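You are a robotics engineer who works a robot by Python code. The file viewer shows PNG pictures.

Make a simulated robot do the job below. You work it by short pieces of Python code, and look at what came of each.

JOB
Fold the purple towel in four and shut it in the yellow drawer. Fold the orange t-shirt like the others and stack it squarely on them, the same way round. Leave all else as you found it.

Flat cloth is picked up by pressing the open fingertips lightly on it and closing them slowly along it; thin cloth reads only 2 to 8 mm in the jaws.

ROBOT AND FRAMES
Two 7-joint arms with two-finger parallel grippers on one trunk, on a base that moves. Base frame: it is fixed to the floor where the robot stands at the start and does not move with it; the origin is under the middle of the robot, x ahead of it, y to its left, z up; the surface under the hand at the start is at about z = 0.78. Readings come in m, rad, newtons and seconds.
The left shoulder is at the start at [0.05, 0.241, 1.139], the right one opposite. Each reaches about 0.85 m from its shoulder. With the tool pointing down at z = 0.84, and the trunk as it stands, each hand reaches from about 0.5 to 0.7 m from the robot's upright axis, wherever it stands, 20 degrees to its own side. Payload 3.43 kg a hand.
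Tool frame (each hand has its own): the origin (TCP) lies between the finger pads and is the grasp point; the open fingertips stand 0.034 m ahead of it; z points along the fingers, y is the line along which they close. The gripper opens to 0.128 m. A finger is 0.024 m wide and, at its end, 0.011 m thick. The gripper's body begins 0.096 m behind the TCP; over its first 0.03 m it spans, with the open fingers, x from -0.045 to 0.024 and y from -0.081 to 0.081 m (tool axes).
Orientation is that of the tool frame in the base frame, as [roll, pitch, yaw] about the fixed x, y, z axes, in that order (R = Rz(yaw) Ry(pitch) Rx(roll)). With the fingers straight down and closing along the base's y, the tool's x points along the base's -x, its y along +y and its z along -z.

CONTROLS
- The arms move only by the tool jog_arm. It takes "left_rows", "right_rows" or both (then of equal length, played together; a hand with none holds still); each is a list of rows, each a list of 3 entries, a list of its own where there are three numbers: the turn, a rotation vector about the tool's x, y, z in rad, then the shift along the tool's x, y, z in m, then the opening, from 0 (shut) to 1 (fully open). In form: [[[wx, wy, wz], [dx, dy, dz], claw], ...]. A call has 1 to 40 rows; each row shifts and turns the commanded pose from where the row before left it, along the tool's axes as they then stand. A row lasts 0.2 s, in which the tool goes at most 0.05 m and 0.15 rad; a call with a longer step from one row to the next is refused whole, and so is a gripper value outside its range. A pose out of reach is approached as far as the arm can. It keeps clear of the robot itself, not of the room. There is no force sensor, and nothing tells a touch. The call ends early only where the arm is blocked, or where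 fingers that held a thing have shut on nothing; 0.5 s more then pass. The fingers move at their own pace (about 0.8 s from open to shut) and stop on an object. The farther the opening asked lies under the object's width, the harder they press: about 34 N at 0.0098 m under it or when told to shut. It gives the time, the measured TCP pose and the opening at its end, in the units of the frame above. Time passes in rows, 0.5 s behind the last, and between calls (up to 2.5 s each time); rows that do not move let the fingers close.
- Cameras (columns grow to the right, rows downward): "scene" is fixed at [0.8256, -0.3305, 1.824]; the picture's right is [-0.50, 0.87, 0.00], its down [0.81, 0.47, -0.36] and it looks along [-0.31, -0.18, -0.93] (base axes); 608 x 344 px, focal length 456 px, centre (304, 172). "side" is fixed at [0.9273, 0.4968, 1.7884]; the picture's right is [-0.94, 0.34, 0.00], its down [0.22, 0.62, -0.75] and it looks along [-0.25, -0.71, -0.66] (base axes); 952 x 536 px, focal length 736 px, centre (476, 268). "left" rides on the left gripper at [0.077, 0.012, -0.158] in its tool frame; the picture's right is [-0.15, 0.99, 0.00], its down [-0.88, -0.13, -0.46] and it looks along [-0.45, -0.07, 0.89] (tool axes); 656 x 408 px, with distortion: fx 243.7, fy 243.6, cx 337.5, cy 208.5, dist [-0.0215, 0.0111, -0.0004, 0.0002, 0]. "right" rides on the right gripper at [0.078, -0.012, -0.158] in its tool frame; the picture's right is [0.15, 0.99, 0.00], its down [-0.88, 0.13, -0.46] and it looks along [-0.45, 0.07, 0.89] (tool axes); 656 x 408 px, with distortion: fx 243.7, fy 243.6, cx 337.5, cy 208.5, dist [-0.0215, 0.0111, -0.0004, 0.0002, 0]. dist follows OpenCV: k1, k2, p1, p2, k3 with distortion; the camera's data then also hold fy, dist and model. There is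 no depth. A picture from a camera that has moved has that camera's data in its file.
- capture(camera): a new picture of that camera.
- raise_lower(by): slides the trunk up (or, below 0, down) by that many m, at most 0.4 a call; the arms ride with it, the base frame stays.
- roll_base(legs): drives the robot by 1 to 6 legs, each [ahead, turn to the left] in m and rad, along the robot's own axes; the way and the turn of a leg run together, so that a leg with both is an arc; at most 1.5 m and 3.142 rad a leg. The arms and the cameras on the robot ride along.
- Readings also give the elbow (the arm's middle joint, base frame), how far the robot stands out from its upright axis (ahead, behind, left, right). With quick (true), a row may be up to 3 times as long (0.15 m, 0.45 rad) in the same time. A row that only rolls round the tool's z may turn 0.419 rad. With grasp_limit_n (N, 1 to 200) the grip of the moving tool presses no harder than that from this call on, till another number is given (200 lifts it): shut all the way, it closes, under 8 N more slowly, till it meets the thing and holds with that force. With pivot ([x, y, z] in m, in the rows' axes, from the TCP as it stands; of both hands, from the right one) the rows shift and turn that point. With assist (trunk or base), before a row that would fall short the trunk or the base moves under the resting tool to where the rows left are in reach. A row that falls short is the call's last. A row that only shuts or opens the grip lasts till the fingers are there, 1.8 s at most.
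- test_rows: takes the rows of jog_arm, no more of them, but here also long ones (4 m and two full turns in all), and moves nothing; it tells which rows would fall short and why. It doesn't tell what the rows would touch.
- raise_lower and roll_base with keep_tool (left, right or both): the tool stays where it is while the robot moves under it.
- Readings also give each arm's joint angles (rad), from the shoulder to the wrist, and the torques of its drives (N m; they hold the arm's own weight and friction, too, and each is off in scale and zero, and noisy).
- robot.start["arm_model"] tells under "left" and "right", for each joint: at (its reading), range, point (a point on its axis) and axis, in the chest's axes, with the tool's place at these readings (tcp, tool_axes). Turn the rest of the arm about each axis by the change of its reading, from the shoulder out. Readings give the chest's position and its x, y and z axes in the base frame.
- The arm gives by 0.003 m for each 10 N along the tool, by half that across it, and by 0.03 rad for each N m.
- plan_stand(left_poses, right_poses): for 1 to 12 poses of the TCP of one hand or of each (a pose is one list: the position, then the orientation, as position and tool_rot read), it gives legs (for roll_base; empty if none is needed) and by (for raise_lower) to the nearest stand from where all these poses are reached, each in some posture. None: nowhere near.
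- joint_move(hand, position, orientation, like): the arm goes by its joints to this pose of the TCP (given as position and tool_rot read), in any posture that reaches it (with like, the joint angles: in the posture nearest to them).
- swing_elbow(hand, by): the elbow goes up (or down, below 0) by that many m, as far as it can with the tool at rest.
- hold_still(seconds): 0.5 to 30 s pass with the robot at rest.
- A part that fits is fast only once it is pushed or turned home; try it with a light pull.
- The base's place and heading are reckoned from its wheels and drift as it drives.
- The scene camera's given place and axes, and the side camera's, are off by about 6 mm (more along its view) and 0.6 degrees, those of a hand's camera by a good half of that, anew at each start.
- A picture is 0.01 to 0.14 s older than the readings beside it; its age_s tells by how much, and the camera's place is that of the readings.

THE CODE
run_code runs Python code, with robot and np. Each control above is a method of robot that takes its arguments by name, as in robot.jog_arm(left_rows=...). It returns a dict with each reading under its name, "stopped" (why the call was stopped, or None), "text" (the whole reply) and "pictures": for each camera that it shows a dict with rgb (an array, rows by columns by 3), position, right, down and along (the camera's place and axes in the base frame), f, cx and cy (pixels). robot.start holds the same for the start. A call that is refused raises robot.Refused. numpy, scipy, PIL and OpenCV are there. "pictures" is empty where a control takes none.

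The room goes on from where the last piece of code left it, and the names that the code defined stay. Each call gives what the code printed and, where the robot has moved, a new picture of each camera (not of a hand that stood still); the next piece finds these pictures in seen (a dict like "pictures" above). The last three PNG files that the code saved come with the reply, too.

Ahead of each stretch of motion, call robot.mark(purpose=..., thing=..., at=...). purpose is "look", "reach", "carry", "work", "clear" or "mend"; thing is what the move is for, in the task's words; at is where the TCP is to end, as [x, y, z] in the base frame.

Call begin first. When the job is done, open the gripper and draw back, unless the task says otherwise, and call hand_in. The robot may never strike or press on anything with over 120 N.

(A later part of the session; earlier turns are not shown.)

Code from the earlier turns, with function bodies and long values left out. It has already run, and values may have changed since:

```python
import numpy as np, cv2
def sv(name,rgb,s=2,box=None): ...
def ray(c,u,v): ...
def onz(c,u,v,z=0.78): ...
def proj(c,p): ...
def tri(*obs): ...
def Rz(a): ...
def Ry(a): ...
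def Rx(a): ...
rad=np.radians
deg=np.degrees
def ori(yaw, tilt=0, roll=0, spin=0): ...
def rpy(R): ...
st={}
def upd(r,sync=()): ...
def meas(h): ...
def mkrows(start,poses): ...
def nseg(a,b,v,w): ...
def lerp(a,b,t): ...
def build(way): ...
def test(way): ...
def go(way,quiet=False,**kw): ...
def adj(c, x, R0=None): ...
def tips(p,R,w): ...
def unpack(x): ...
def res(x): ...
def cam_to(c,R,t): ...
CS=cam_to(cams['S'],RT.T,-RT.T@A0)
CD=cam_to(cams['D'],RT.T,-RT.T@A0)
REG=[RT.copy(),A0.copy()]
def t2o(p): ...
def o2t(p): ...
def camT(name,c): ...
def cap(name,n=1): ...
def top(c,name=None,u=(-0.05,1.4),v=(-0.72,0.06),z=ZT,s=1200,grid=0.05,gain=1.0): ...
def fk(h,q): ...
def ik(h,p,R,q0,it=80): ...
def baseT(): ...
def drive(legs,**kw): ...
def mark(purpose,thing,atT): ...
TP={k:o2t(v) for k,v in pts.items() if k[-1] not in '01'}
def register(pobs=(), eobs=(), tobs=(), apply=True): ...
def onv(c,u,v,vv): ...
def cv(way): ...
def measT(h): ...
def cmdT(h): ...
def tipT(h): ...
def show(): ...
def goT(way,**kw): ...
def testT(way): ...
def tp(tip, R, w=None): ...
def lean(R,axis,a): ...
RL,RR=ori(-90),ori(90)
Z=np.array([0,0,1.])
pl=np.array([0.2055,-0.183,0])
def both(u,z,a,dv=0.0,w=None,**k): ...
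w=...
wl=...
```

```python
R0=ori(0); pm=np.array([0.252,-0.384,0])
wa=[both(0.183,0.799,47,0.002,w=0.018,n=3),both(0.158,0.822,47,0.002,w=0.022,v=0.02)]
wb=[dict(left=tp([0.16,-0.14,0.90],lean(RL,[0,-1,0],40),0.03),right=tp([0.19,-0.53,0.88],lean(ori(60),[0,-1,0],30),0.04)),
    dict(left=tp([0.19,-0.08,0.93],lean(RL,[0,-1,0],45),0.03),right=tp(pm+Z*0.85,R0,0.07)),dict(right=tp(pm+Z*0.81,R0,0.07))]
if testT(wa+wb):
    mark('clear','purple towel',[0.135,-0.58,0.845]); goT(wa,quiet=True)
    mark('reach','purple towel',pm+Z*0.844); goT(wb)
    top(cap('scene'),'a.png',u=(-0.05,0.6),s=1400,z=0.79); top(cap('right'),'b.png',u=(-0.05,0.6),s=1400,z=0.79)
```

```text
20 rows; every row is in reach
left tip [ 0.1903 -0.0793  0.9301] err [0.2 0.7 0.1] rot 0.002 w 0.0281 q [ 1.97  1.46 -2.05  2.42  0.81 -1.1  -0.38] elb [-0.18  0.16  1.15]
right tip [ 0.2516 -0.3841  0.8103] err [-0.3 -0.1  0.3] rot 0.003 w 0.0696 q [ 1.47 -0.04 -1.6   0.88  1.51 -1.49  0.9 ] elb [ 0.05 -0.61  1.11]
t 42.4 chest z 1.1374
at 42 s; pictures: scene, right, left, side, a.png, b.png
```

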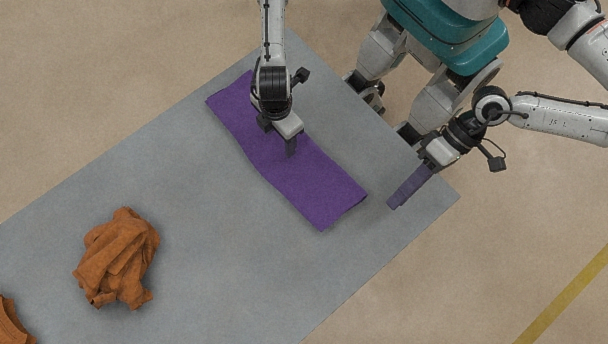

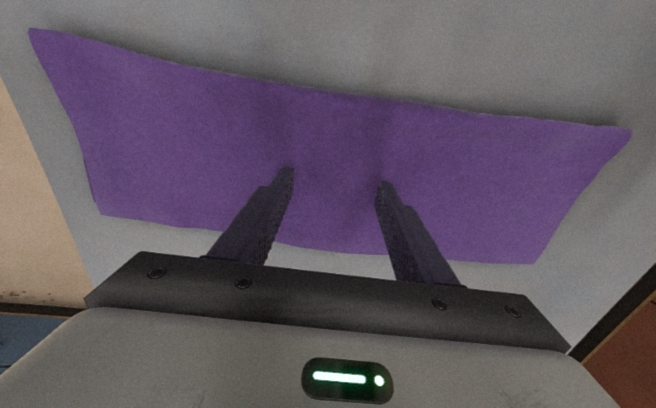

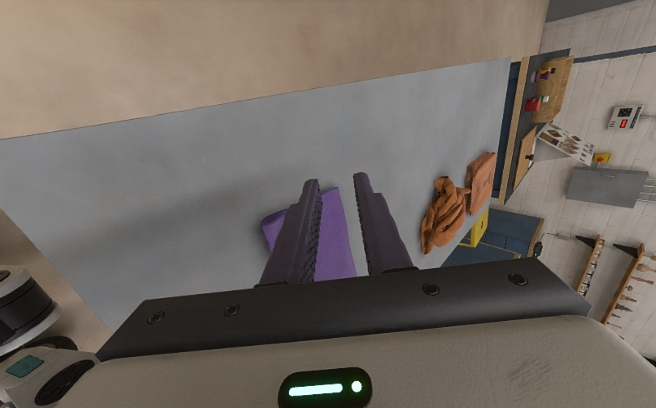

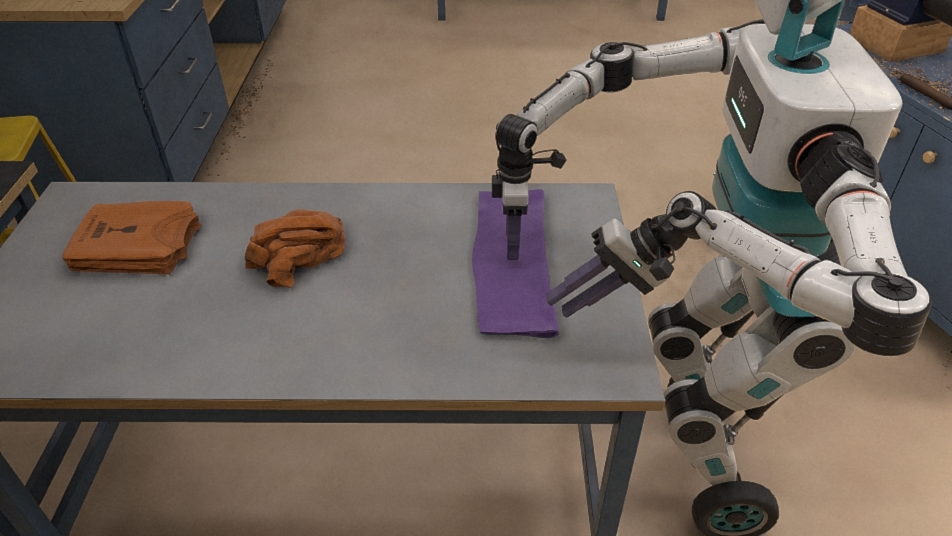

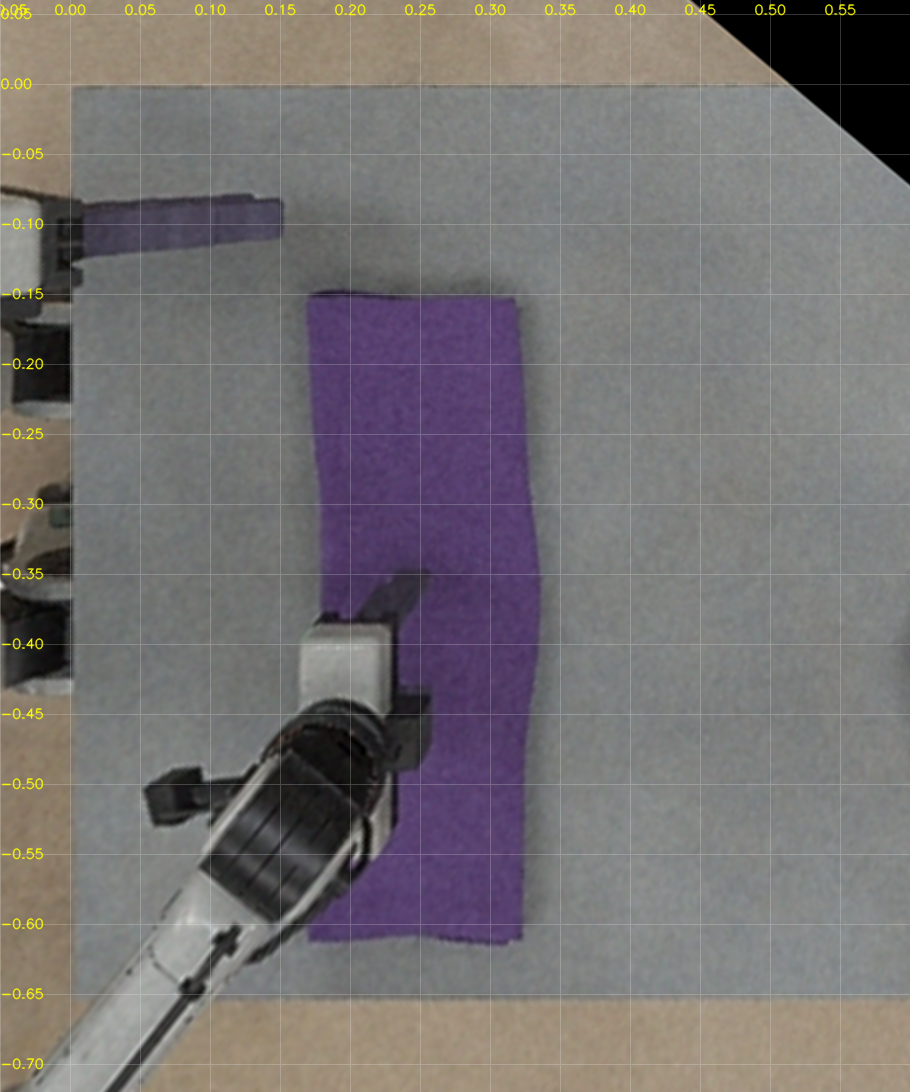

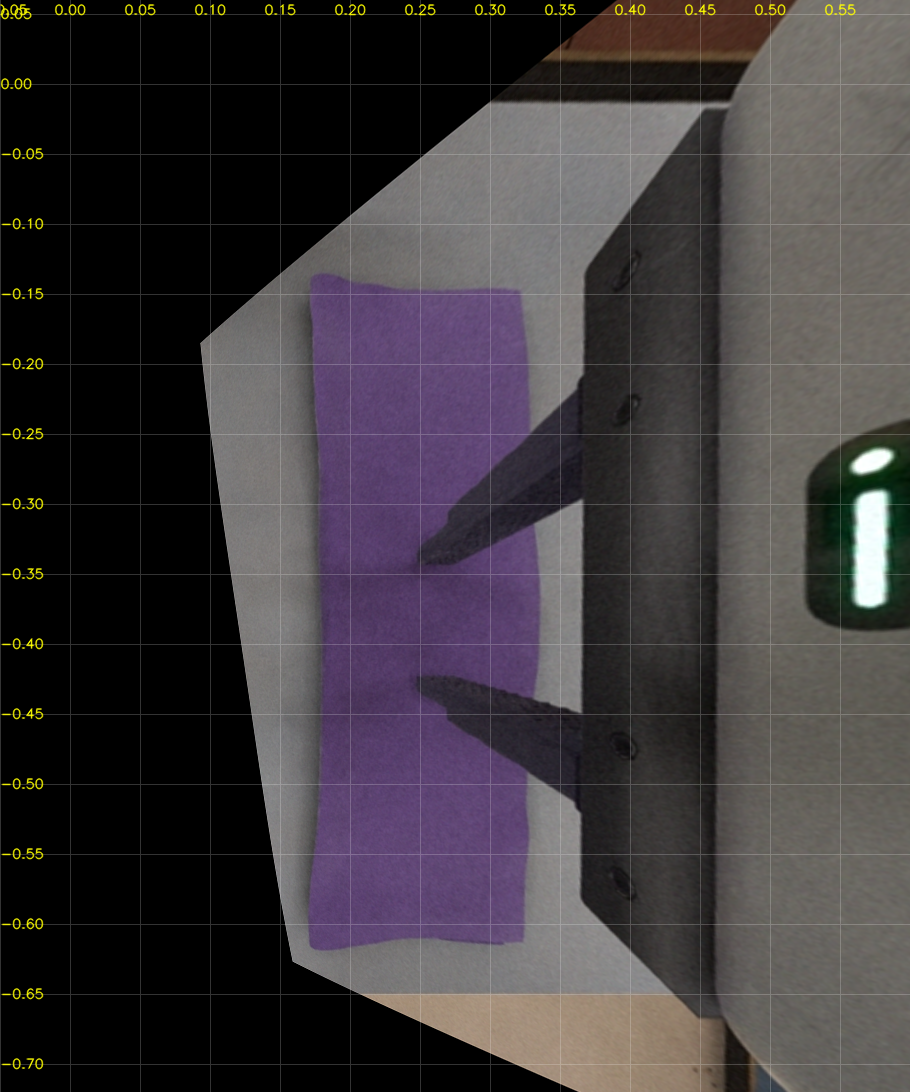

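```python
pm=np.array([0.253,-0.381,0])
mark('reach','purple towel',pm+Z*0.818)
goT([dict(right=tp(pm+Z*0.793,R0),n=1),dict(right=tp(pm+Z*0.783,R0),n=2)])
goT([dict(right=(None,None,0),n=5)])
```

```text
left tip [ 0.1897 -0.0796  0.9304] err [-0.3  0.4  0.4] rot 0.002 w 0.0281 q [ 1.97  1.46 -2.05  2.42  0.81 -1.1  -0.38] elb [-0.18  0.16  1.15]
right tip [ 0.2534 -0.3812  0.7869] err [ 0.3 -0.2  3.9] rot 0.003 w 0.0696 q [ 1.43 -0.07 -1.61  0.83  1.48 -1.46  0.88] elb [ 0.05 -0.6   1.09]
t 43.2 chest z 1.1376
left tip [ 0.1896 -0.0796  0.9304] err [-0.4  0.4  0.4] rot 0.002 w 0.0281 q [ 1.96  1.46 -2.06  2.42  0.8  -1.09 -0.37] elb [-0.18  0.16  1.15]
right tip [ 0.2536 -0.3804  0.787 ] err [0.4 0.5 4. ] rot 0.007 w 0.01 q [ 1.43 -0.07 -1.63  0.84  1.5  -1.44  0.88] elb [ 0.05 -0.6   1.1 ]
t 47.0 chest z 1.1404
at 47 s; pictures: scene, right, side
```

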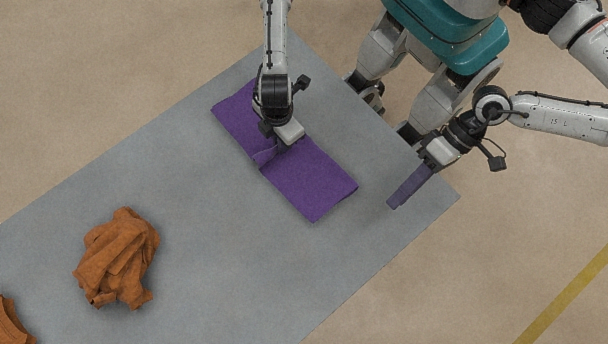

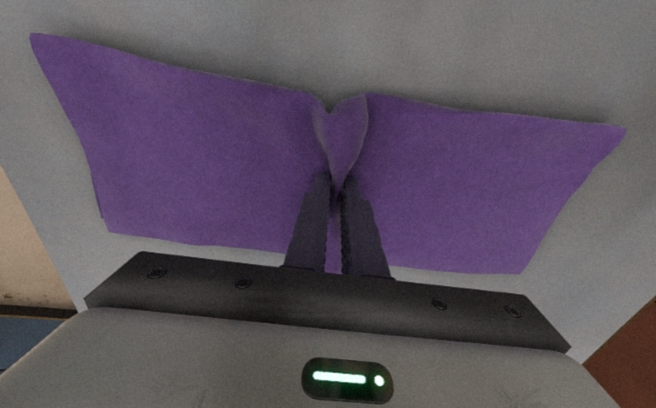

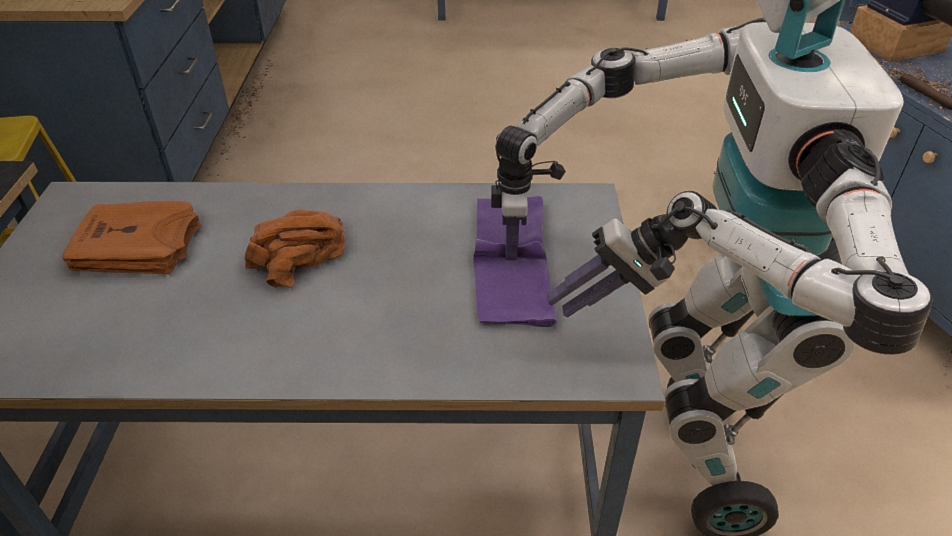

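```python
w=[dict(right=tp(pm+Z*0.83,R0),v=0.025),dict(right=tp(pm+Z*0.98+[-0.005,0,0],ori(0,5)),v=0.03),dict(right=tp([0.22,-0.46,1.04],ori(0,10)),v=0.03)]
if testT(w):
    mark('work','purple towel',[0.215,-0.46,1.07]); goT(w)
    sv('a.png',cap('side')['rgb'],4,(420,80,640,330))
```

```text
12 rows; every row is in reach
left tip [ 0.1902 -0.0793  0.9299] err [ 0.2  0.7 -0.1] rot 0.0 w 0.0281 q [ 2.    1.46 -2.09  2.42  0.8  -1.09 -0.37] elb [-0.18  0.16  1.15]
right tip [ 0.2199 -0.4598  1.0404] err [-0.   0.2  0.4] rot 0.005 w 0.01 q [ 1.85  0.3  -1.43  1.4   1.64 -1.75  1.09] elb [ 0.03 -0.71  1.22]
t 50.0 chest z 1.1397
at 51 s; pictures: scene, right, side, a.png
```

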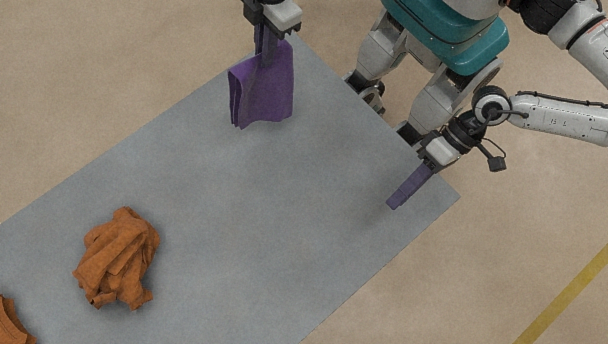

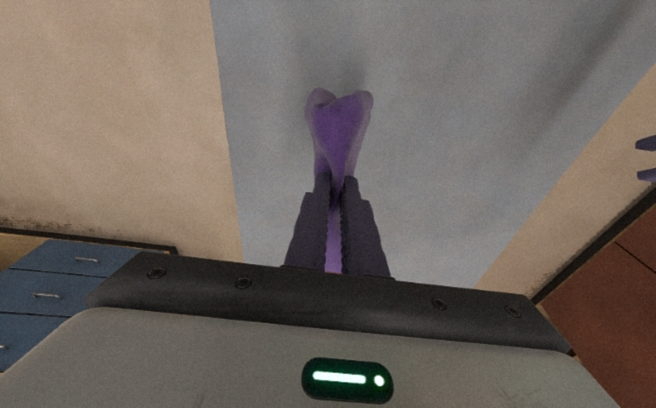

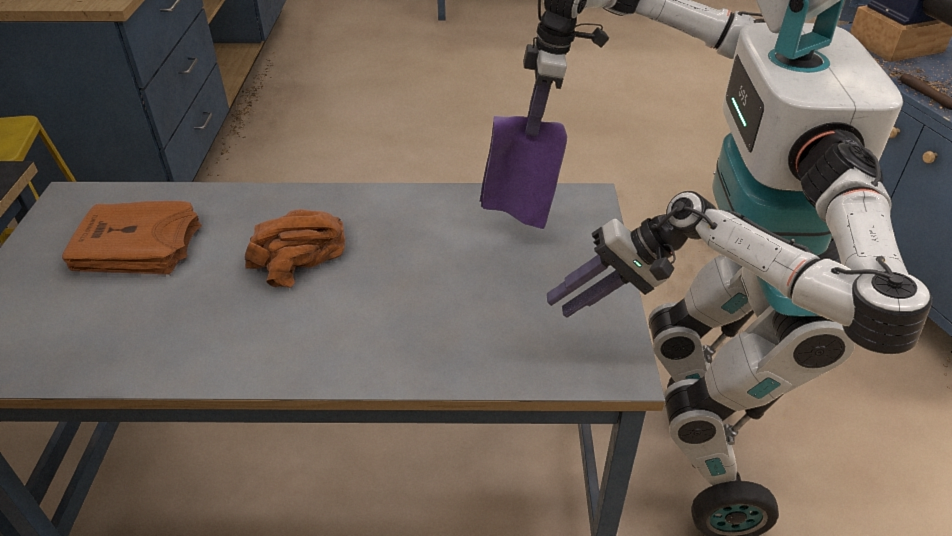

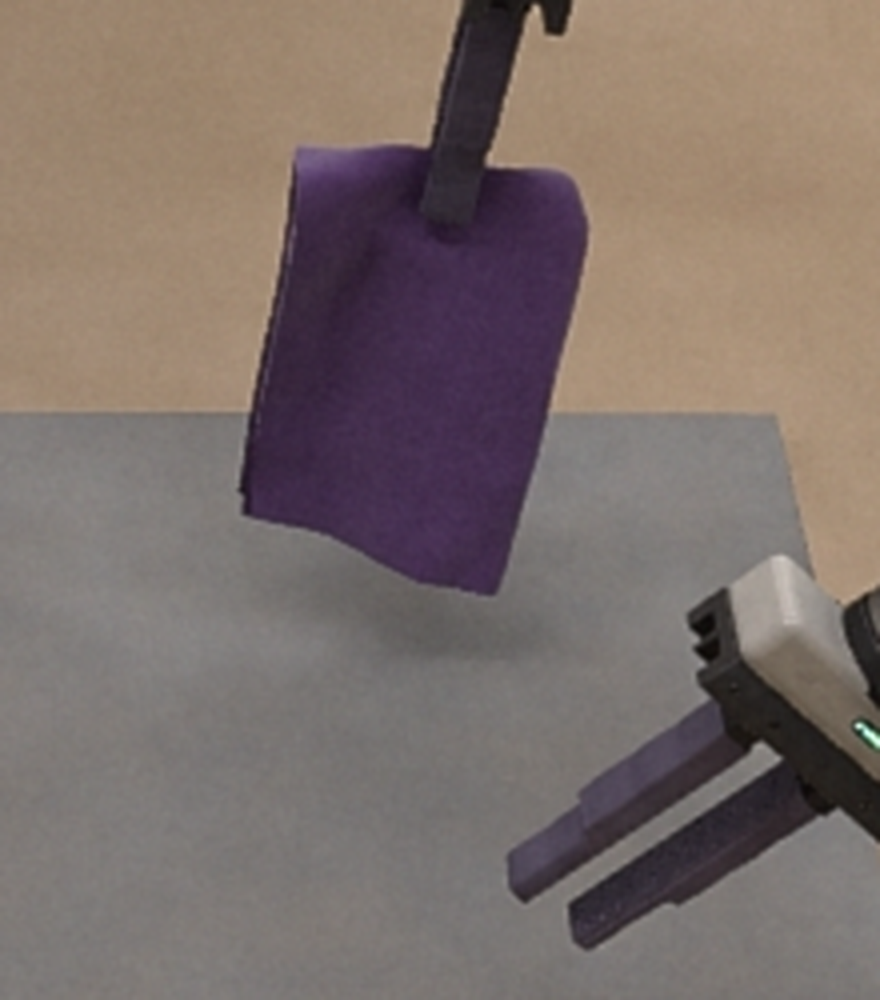

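```python
def sim(legs,b=None):
    x,y,h=b or baseT()
    for d,a in legs:
        if abs(a)<1e-6: x+=d*np.cos(h); y+=d*np.sin(h)
        else: r=d/a; x+=r*(np.sin(h+a)-np.sin(h)); y-=r*(np.cos(h+a)-np.cos(h)); h+=a
    return np.array([x,y,deg(h)])
legs=[[-0.08,rad(-89.5)],[0.62,0],[0.40*rad(91),rad(91)]]
print(sim(legs))
mark('carry','purple towel',[0.57,-1.43,1.07])
drive(legs); show()
```

```text
[ 0.0345 -1.3637 -0.2203]
base in T [ 0.0702 -1.3558] 1.6 t 63.2
left tip [ 0.5447 -1.0236  0.9304] err [0. 0. 0.] rot 0.0 w 0.0281 q [ 1.99  1.46 -2.09  2.42  0.8  -1.09 -0.37] elb [ 0.16 -0.81  1.15]
right tip [ 0.5958 -1.4023  1.0403] err [0. 0. 0.] rot 0.0 w 0.0089 q [ 1.84  0.3  -1.42  1.4   1.64 -1.75  1.08] elb [ 0.42 -1.66  1.22]
t 63.2 chest z 1.1398
at 64 s; pictures: scene, right, left, side
```

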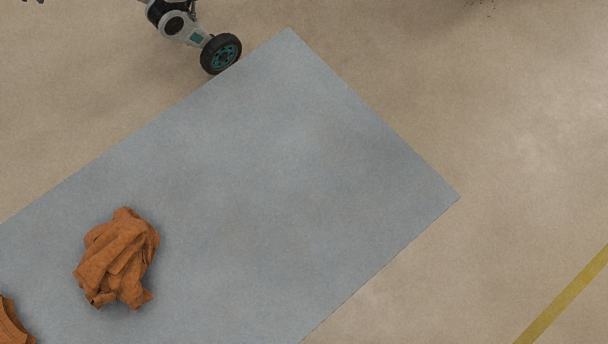

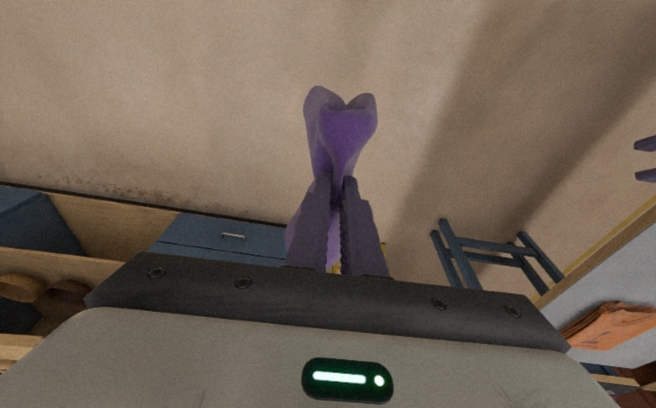

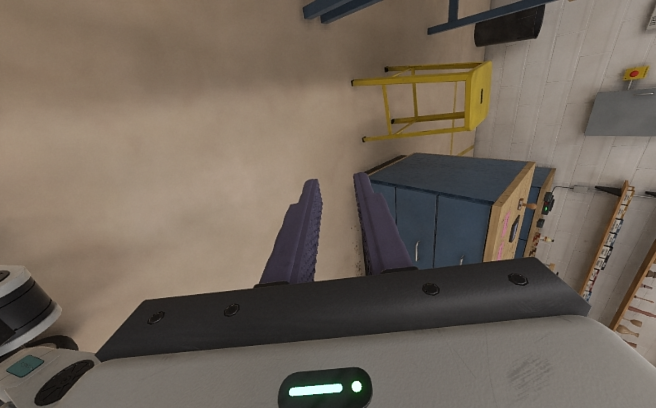

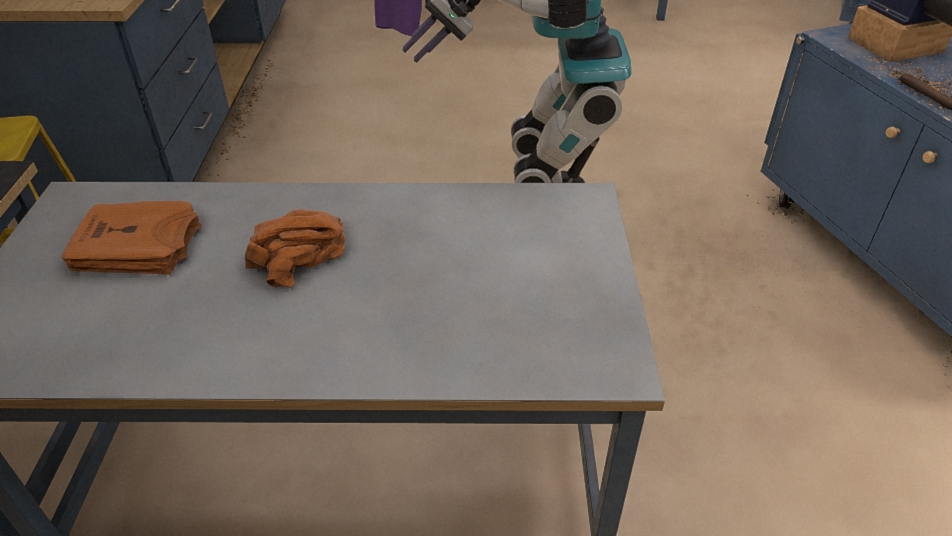

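```python
BG={'scene':cap('scene',4),'side':cap('side',4)}
tl=[o2t(p) for p in tips(*meas('left'),st['left_width'])]
print(tl,proj(CD,np.array(tl)))
print(onz(CD,405,51,tl[1][2]),onz(CD,416,61,tl[0][2]),'wheel',onz(CS,221,52,0.1))
```

```text
[array([ 0.5313, -1.0243,  0.9169]), array([ 0.5582, -1.0229,  0.9438])] [[400.6762  62.4468]
 [389.7337  53.0422]]
[ 0.519  -1.0356  0.9438] [ 0.4911 -1.0333  0.9169] wheel [-0.0092 -1.1802  0.1   ]
at 66 s; pictures: none, as the robot has not moved
```

```python
REG[1]=REG[1]-REG[0]@np.array([-0.04,-0.01,0])
legs=[[0.225,0],[0.04*rad(89),rad(89)]]
print(sim(legs))
mark('carry','purple towel',[0.36,-0.8,1.07])
drive(legs); show()
```

```text
[ 0.294  -1.3191 90.6028]
base in T [ 0.3003 -1.3226] 89.55 t 72.0
left tip [-0.0158 -0.8363  0.9303] err [0. 0. 0.] rot 0.0 w 0.0281 q [ 1.99  1.46 -2.09  2.42  0.8  -1.09 -0.37] elb [-0.25 -1.22  1.15]
right tip [ 0.3641 -0.7986  1.0401] err [0. 0. 0.] rot 0.0 w 0.0085 q [ 1.84  0.3  -1.42  1.4   1.64 -1.75  1.08] elb [ 0.62 -0.98  1.22]
t 72.0 chest z 1.1398
at 72 s; pictures: scene, right, left, side
```

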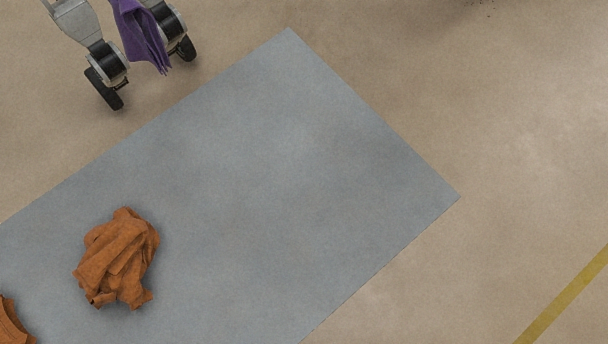

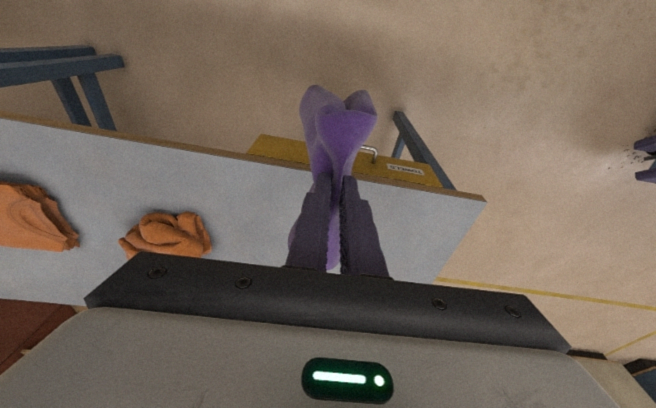

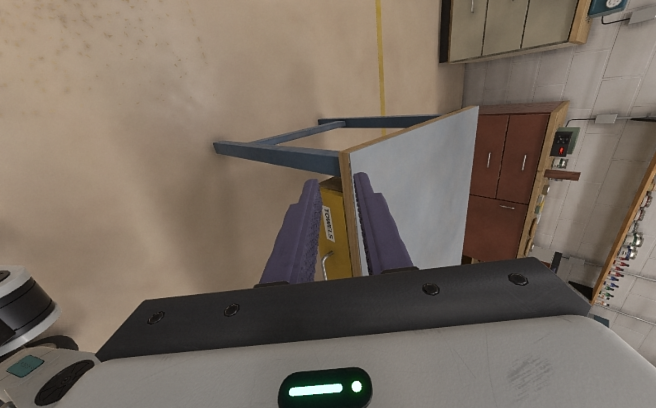

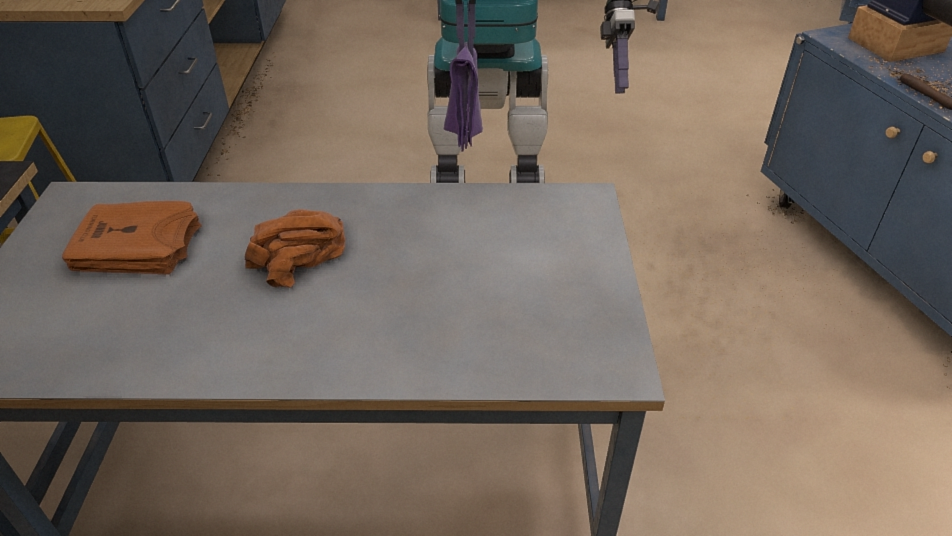

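```python
cl,cr=cap('left',2),cap('right',2)
register([(cl,350.5,152.5,'B'),(cl,479,106,'A'),(cr,486,201,'B')],[(cr,0,118,'BC'),(cr,437,279,'AB'),(cl,362,275,'BC')],[(CD,620,92,'left',0)])
def edgepts(c,rng=5):
    im=c['rgb'].astype(np.float32); H,W=im.shape[:2]; out=[]; ctr=(TP['A']+TP['C'])/2
    for k in('AB','BC','CE','AE'):
        for t in np.linspace(0.02,0.98,60):
            p=TP[k[0]]*(1-t)+TP[k[1]]*t
            if (p-c['position'])@c['along']<0.08 or np.linalg.norm(p-c['position'])>0.95: continue
            e=TP[k[1]]-TP[k[0]]; e/=np.linalg.norm(e); nn=np.cross(e,Z); nn*=np.sign(nn@(ctr-p))
            a,b,d=proj(c,np.array([p,p+e*0.005,p+nn*0.005]))
            if not(12<a[0]<W-12 and 12<a[1]<H-12): continue
            tt=(b-a)/np.linalg.norm(b-a); n=np.array([-tt[1],tt[0]]); n*=np.sign(n@(d-a))
            s=np.arange(-rng-3,rng+3.01,0.25); xy=(a[None]+s[:,None]*n[None]-0.5).astype(np.float32)
            pr_=cv2.remap(im,xy[None,:,0],xy[None,:,1],cv2.INTER_LINEAR)[0]; ref=pr_[-8:].mean(0)
            if ref.mean()<75 or (ref.max()-ref.min())>0.12*ref.mean(): continue
            dd=np.linalg.norm(pr_-ref,axis=1); i=len(s)-1
            while i>0 and dd[i]<12: i-=1
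            if i<8: continue
            half=dd[max(0,i-8):i+1].max()/2; i=len(s)-1
            while i>0 and dd[i]<half: i-=1
            q=a+(s[i]+0.125)*n; out.append((c,q[0],q[1],k))
    return out
def autoreg(rng=5,hands=('left','right')):
    e=[]
    for h in hands: e+=edgepts(cap(h,2),rng)
    import io,contextlib,collections
    b=io.StringIO()
    with contextlib.redirect_stdout(b): x=register(eobs=e)
    bb=baseT(); print('autoreg',dict(collections.Counter(k[3] for k in e)),'shift',x[:2],round(deg(x[2]),2),'base',np.round(bb[:2],4),round(deg(bb[2]),2))
autoreg(); autoreg(3)
cl,cr=cap('left',2),cap('right',2)
print('drawer',[onv(cr,u,v,-0.657) for u,v in[(261,135),(429,163),(376,163)]], onv(cr,374,150,-0.694), onv(cl,324,259,-0.694))
sv('a.png',cap('side',2)['rgb'],6,(400,0,540,170)); sv('b.png',cap('scene',2)['rgb'],8,(80,0,220,110))
```

```text
shift [-0.002   0.0075] deg 0.8844428621559568 res [ 1.2  1.2  1.7 -0.6  2.  -0.1 -0.5  1.7  1.6 -0.3  2.9]
base in T [ 0.2983 -1.3151] 90.44
autoreg {'AB': 84, 'BC': 44} shift [ 0.0027 -0.0028] 0.07 base [ 0.301  -1.3179] 90.51
autoreg {'AB': 83, 'BC': 44} shift [ 0.0001 -0.0001] 0.01 base [ 0.3011 -1.3181] 90.52
drawer [array([ 0.5249, -0.657 ,  0.6441]), array([ 0.0897, -0.657 ,  0.627 ]), array([ 0.2417, -0.657 ,  0.6857])] [ 0.2586 -0.694   0.7006] [ 0.2487 -0.694   0.6925]
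at 75 s; pictures: a.png, b.png
```

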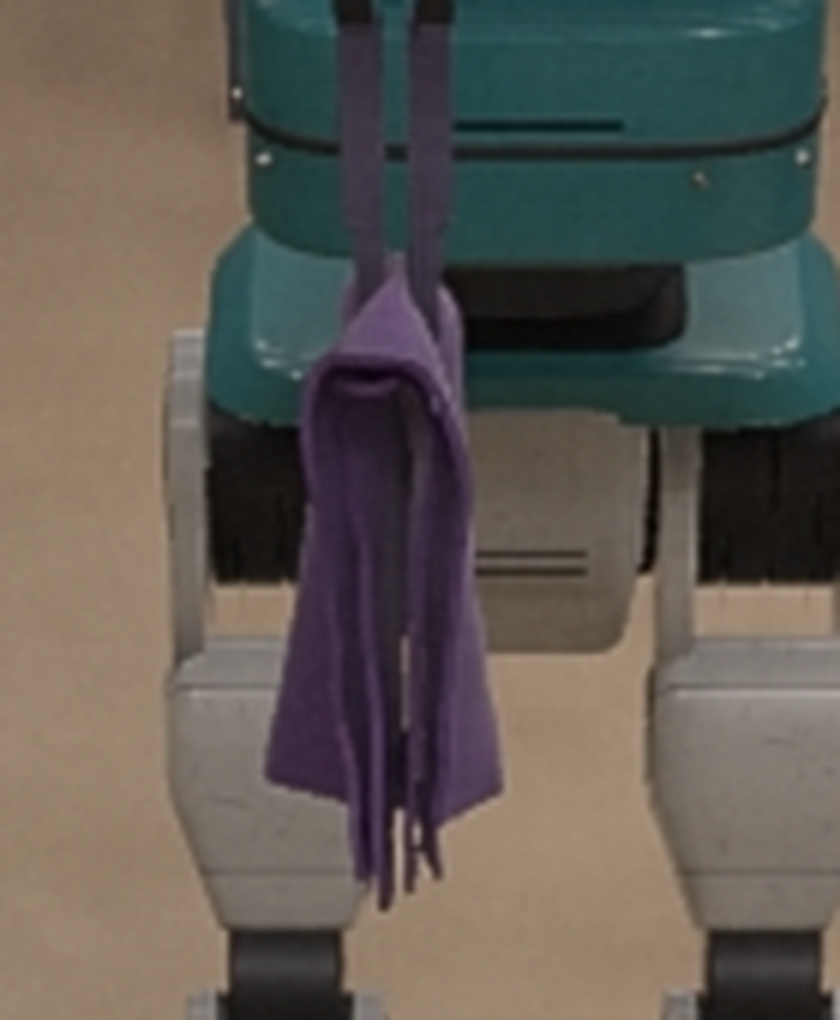

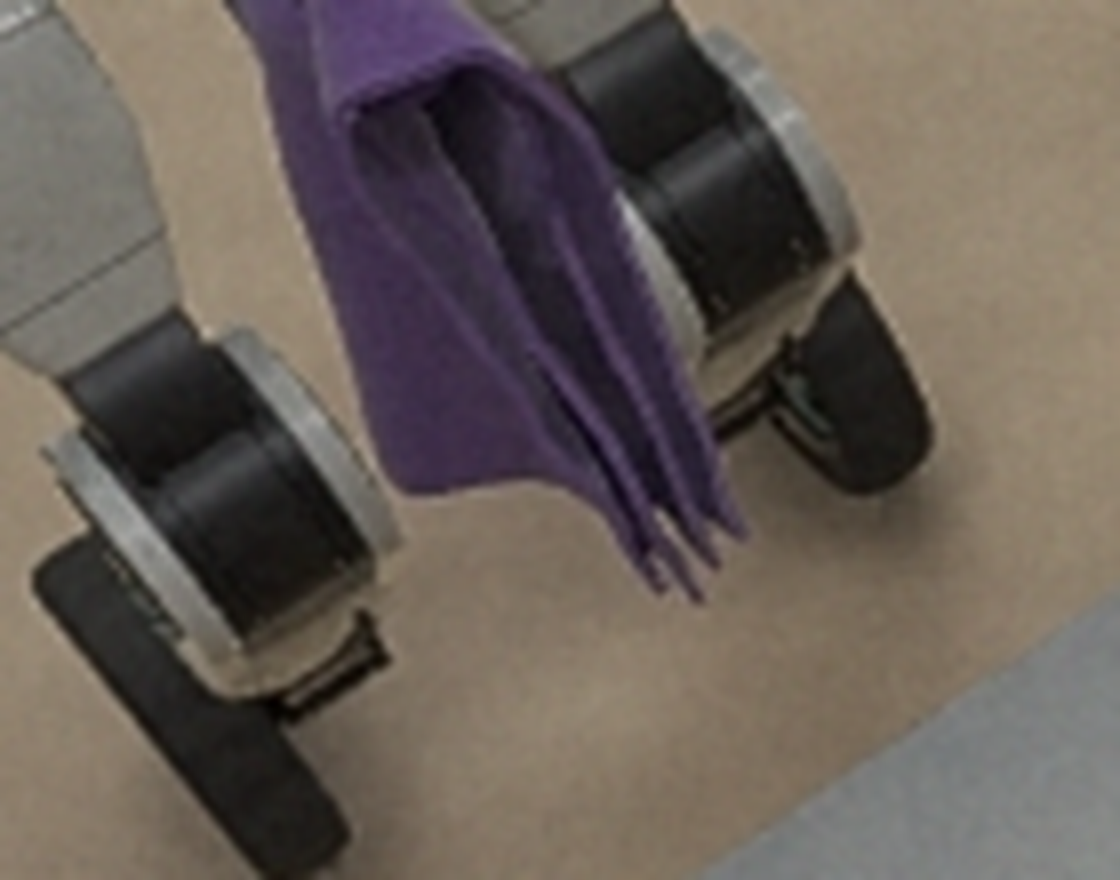

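```python
RH=ori(90,50,0,-90); dH=RH[:,2]; bar=np.array([0.30,-0.694,0.691])
w=[dict(left=tp([0.16,-0.80,0.82],RH,0.03),right=tp([0.50,-0.80,1.04],ori(90,3)),v=0.04),dict(left=tp(bar-dH*0.03,RH,0.03),right=tp([0.54,-0.80,1.04],ori(90,0)),v=0.04)]
wp=[dict(left=tp(bar+dH*0.018,RH)),dict(left=tp(bar+dH*0.018+[0,-0.235,0],RH)),dict(left=tp(bar-dH*0.025+[0,-0.235,0],RH))]
testT(w+wp)
if testT(w):
    mark('reach','yellow drawer',bar-dH*0.064); goT(w)
    HL=cap('left',2); sv('a.png',HL['rgb'],4,(200,60,480,300))
    print(proj(HL,np.array([[0.252,-0.694,0.691],[0.362,-0.694,0.691]])))
```

```text
20 rows; left hand would fall short: row 20 (row 20: the arm would meet the robot's body; short by 0.009 m and 0.0 rad; the last pose is in reach with the trunk moved by 0.05 m; with assist the robot looks for a place from which the rows are in reach)
11 rows; every row is in reach
left tip [ 0.2997 -0.7171  0.7108] err [-0.3 -0.2  0.5] rot 0.004 w 0.0281 q [ 1.26  0.1  -2.04  1.41  0.33 -1.16  0.35] elb [ 0.05 -0.97  1.04]
right tip [ 0.5394 -0.8001  1.0398] err [-0.5 -0.2 -0.2] rot 0.004 w 0.0085 q [ 1.92  0.68 -1.56  1.39  1.8  -1.84  0.74] elb [ 0.72 -1.03  1.23]
t 77.6 chest z 1.1404
[[331.9758 125.6918]
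 [347.9095 231.6965]]
at 79 s; pictures: scene, right, left, side, a.png
```

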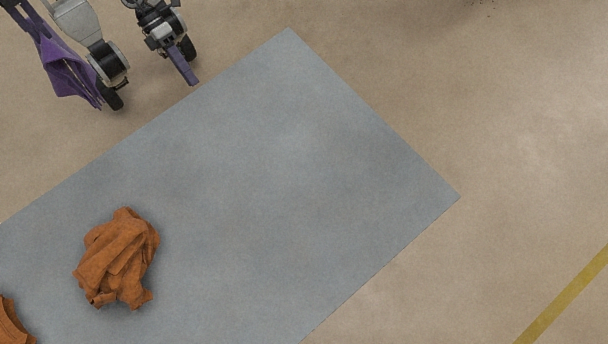

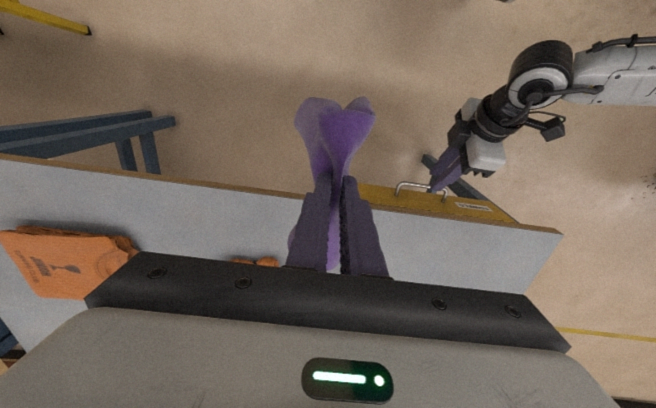

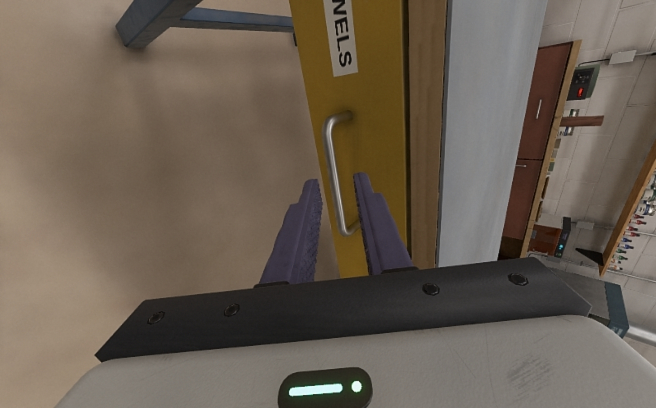

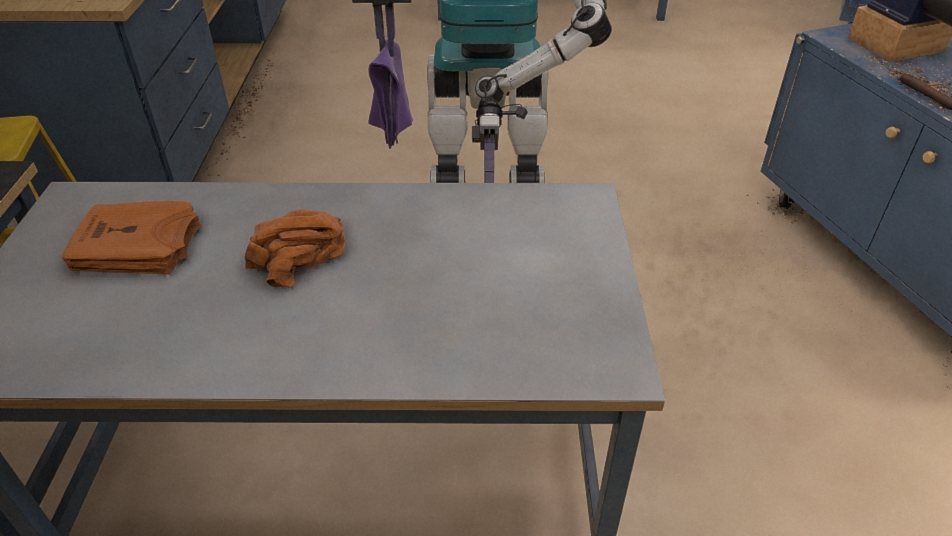

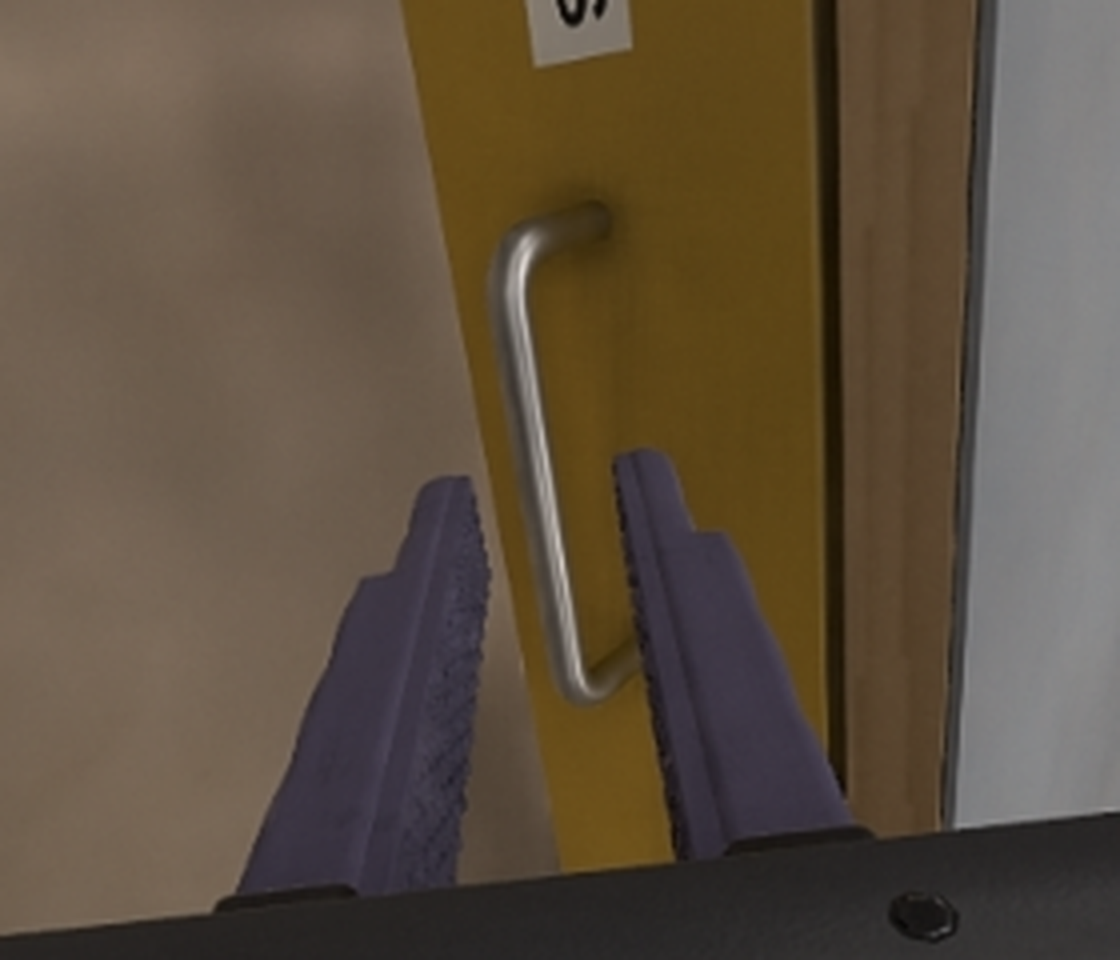

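```python
bar=np.array([0.30,-0.696,0.689]); gp=bar+dH*0.018
wg=[dict(left=tp(gp,RH),v=0.02),dict(left=(None,None,0))]
wp=[dict(left=tp(gp+[0,-0.02,0],RH),v=0.01),dict(left=tp(gp+[0,-0.23,0],RH),v=0.03)]
if testT(wg+wp):
    mark('reach','yellow drawer',gp-dH*0.034); goT(wg)
    if 0.005<st['left_width']<0.016:
        mark('work','yellow drawer',gp-dH*0.034+[0,-0.23,0]); goT(wp)
        DS=cap('scene',2); sv('a.png',DS['rgb'],6,(60,0,300,160))
```

```text
13 rows; every row is in reach
left tip [ 0.2995 -0.6821  0.678 ] err [-0.4  0.1  0.6] rot 0.009 w 0.0096 q [ 1.19  0.03 -2.04  1.16  0.32 -1.    0.31] elb [ 0.07 -0.98  1.02]
right tip [ 0.5395 -0.8001  1.0398] err [-0.5 -0.2 -0.2] rot 0.003 w 0.0085 q [ 1.92  0.68 -1.56  1.39  1.8  -1.84  0.74] elb [ 0.72 -1.03  1.23]
t 80.4 chest z 1.1404
left tip [ 0.3001 -0.9113  0.6783] err [0.1 0.8 0.7] rot 0.011 w 0.0096 q [ 1.05  0.07 -2.17  1.83  0.1  -1.67  0.62] elb [ 0.05 -1.    0.98]
right tip [ 0.5395 -0.7994  1.04  ] err [-0.5  0.6  0. ] rot 0.004 w 0.0085 q [ 1.92  0.68 -1.56  1.39  1.8  -1.84  0.74] elb [ 0.72 -1.02  1.23]
t 82.6 chest z 1.1398
at 83 s; pictures: scene, left, side, a.png
```

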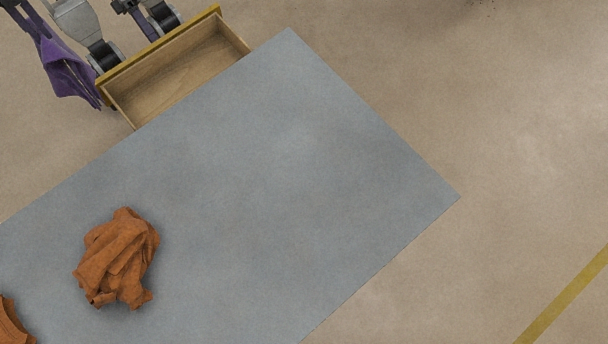

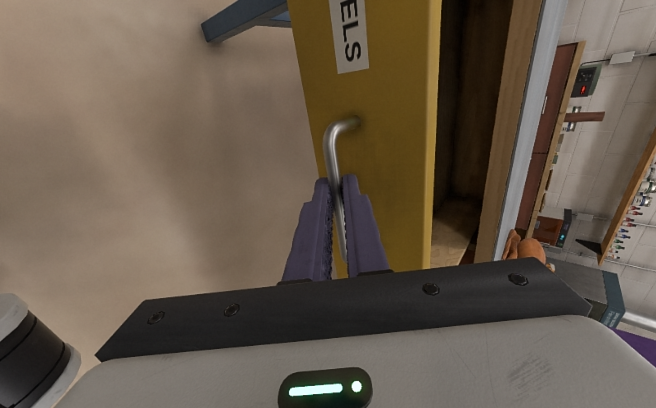

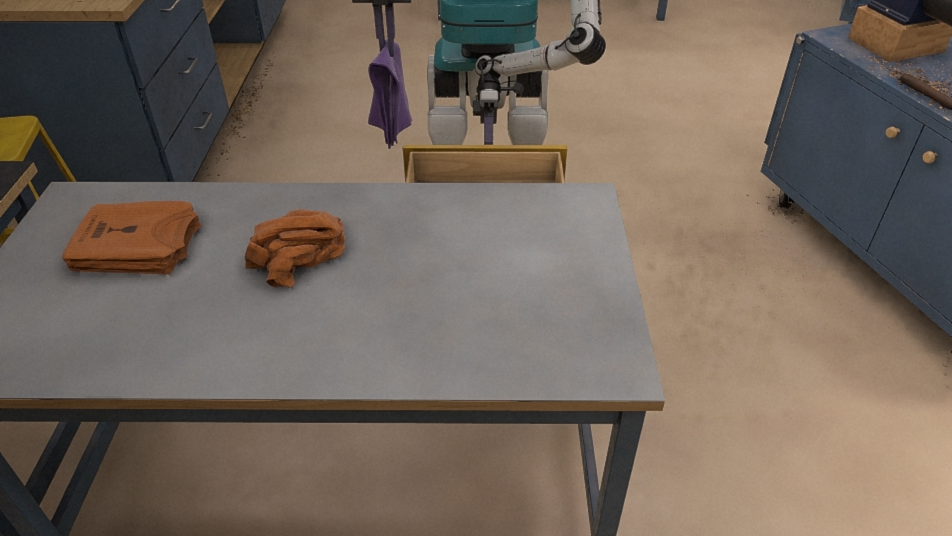

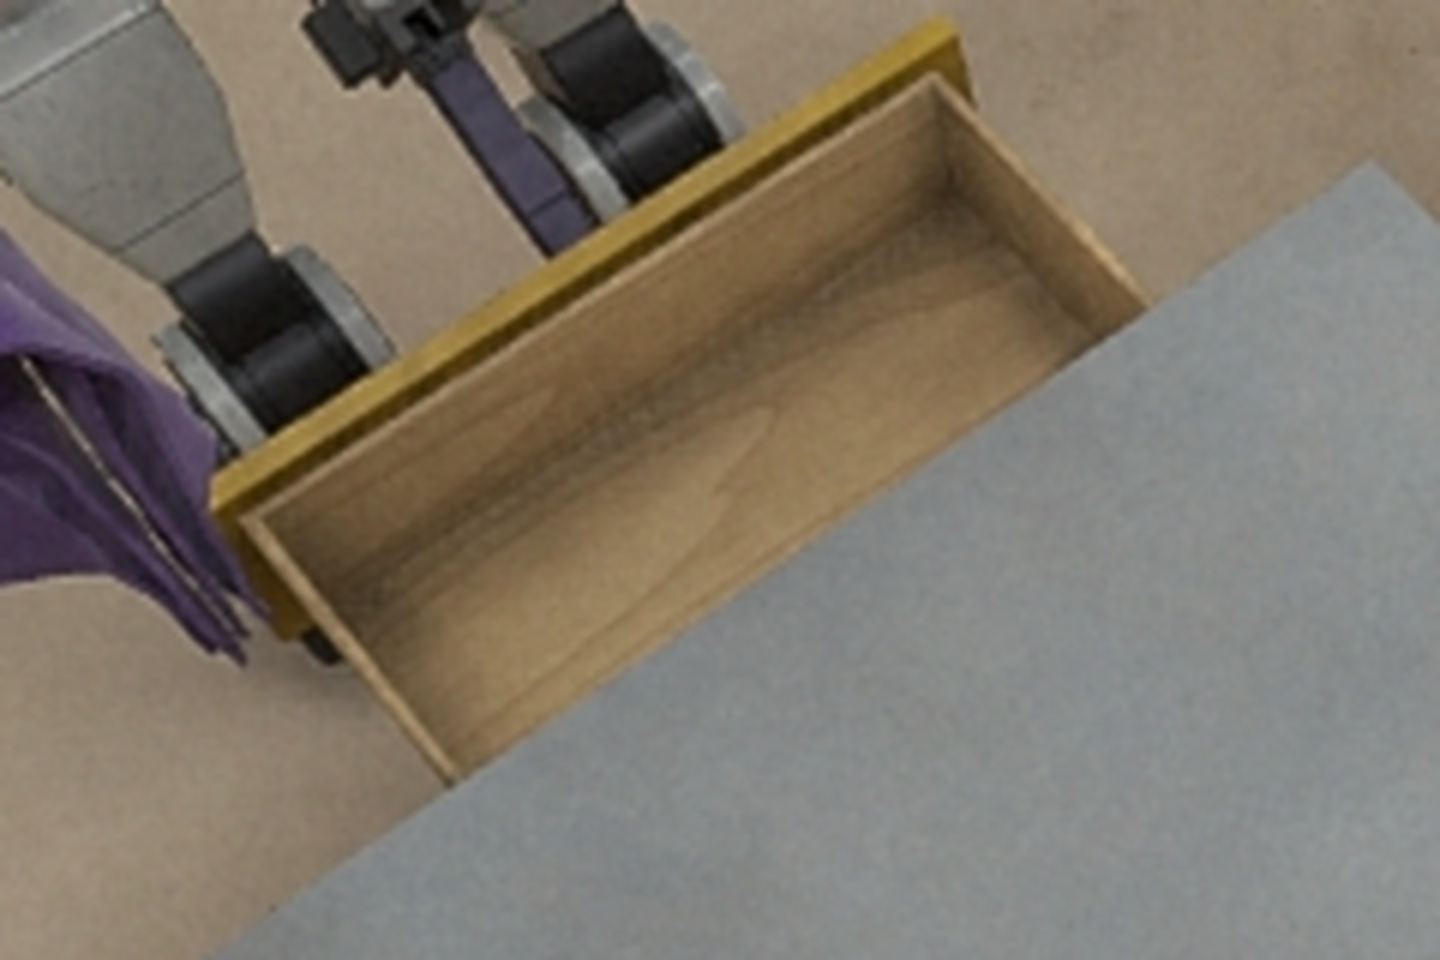

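```python
f=lambda x,y:(60+x/6,y/6)
print('front top corners',tri((CS,*f(212,482)),(CD,403,146)),tri((CS,*f(943,15)),(CD,568,146)))
a=tri((CS,*f(262,518)),(CD,412.5,153)); b=tri((CS,*f(930,85)),(CD,558.5,153)); print('inner top',a,b)
vi=(a[0][1]+b[0][1])/2
print('inner floor corner',onv(CS,*f(955,190),vi),onv(CS,*f(335,600),vi),'front bottom',onv(CS,*f(283,640),vi-0.01))
print('towel low',tri((CS,*f(243,665)),(CD,390,148)),tri((CS,57,97),(CD,368,123)))
sv('a.png',seen['side']['rgb'],6,(340,20,600,200))
sv('b.png',seen['scene']['rgb'],10,(20,0,130,120))
```

```text
front top corners (array([ 0.5148, -0.8739,  0.7553]), [0.00896951186550565, 0.00896951186550571]) (array([ 0.0864, -0.8891,  0.7436]), [0.00177876387470353, 0.001778763874703229])
inner top (array([ 0.4983, -0.8583,  0.7404]), [0.000298578228796567, 0.0002985782287965458]) (array([ 0.1138, -0.8639,  0.7372]), [0.0023842555671732017, 0.002384255567173138])
inner floor corner [ 0.1183 -0.8611  0.6598] [ 0.4945 -0.8611  0.6573] front bottom [ 0.5259 -0.8711  0.6399]
towel low (array([ 0.5403, -0.7287,  0.8347]), [0.002104034593391408, 0.00210403459339141]) (array([ 0.6017, -0.8169,  0.8529]), [0.0016423953237401912, 0.001642395323740385])
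at 83 s; pictures: a.png, b.png
```

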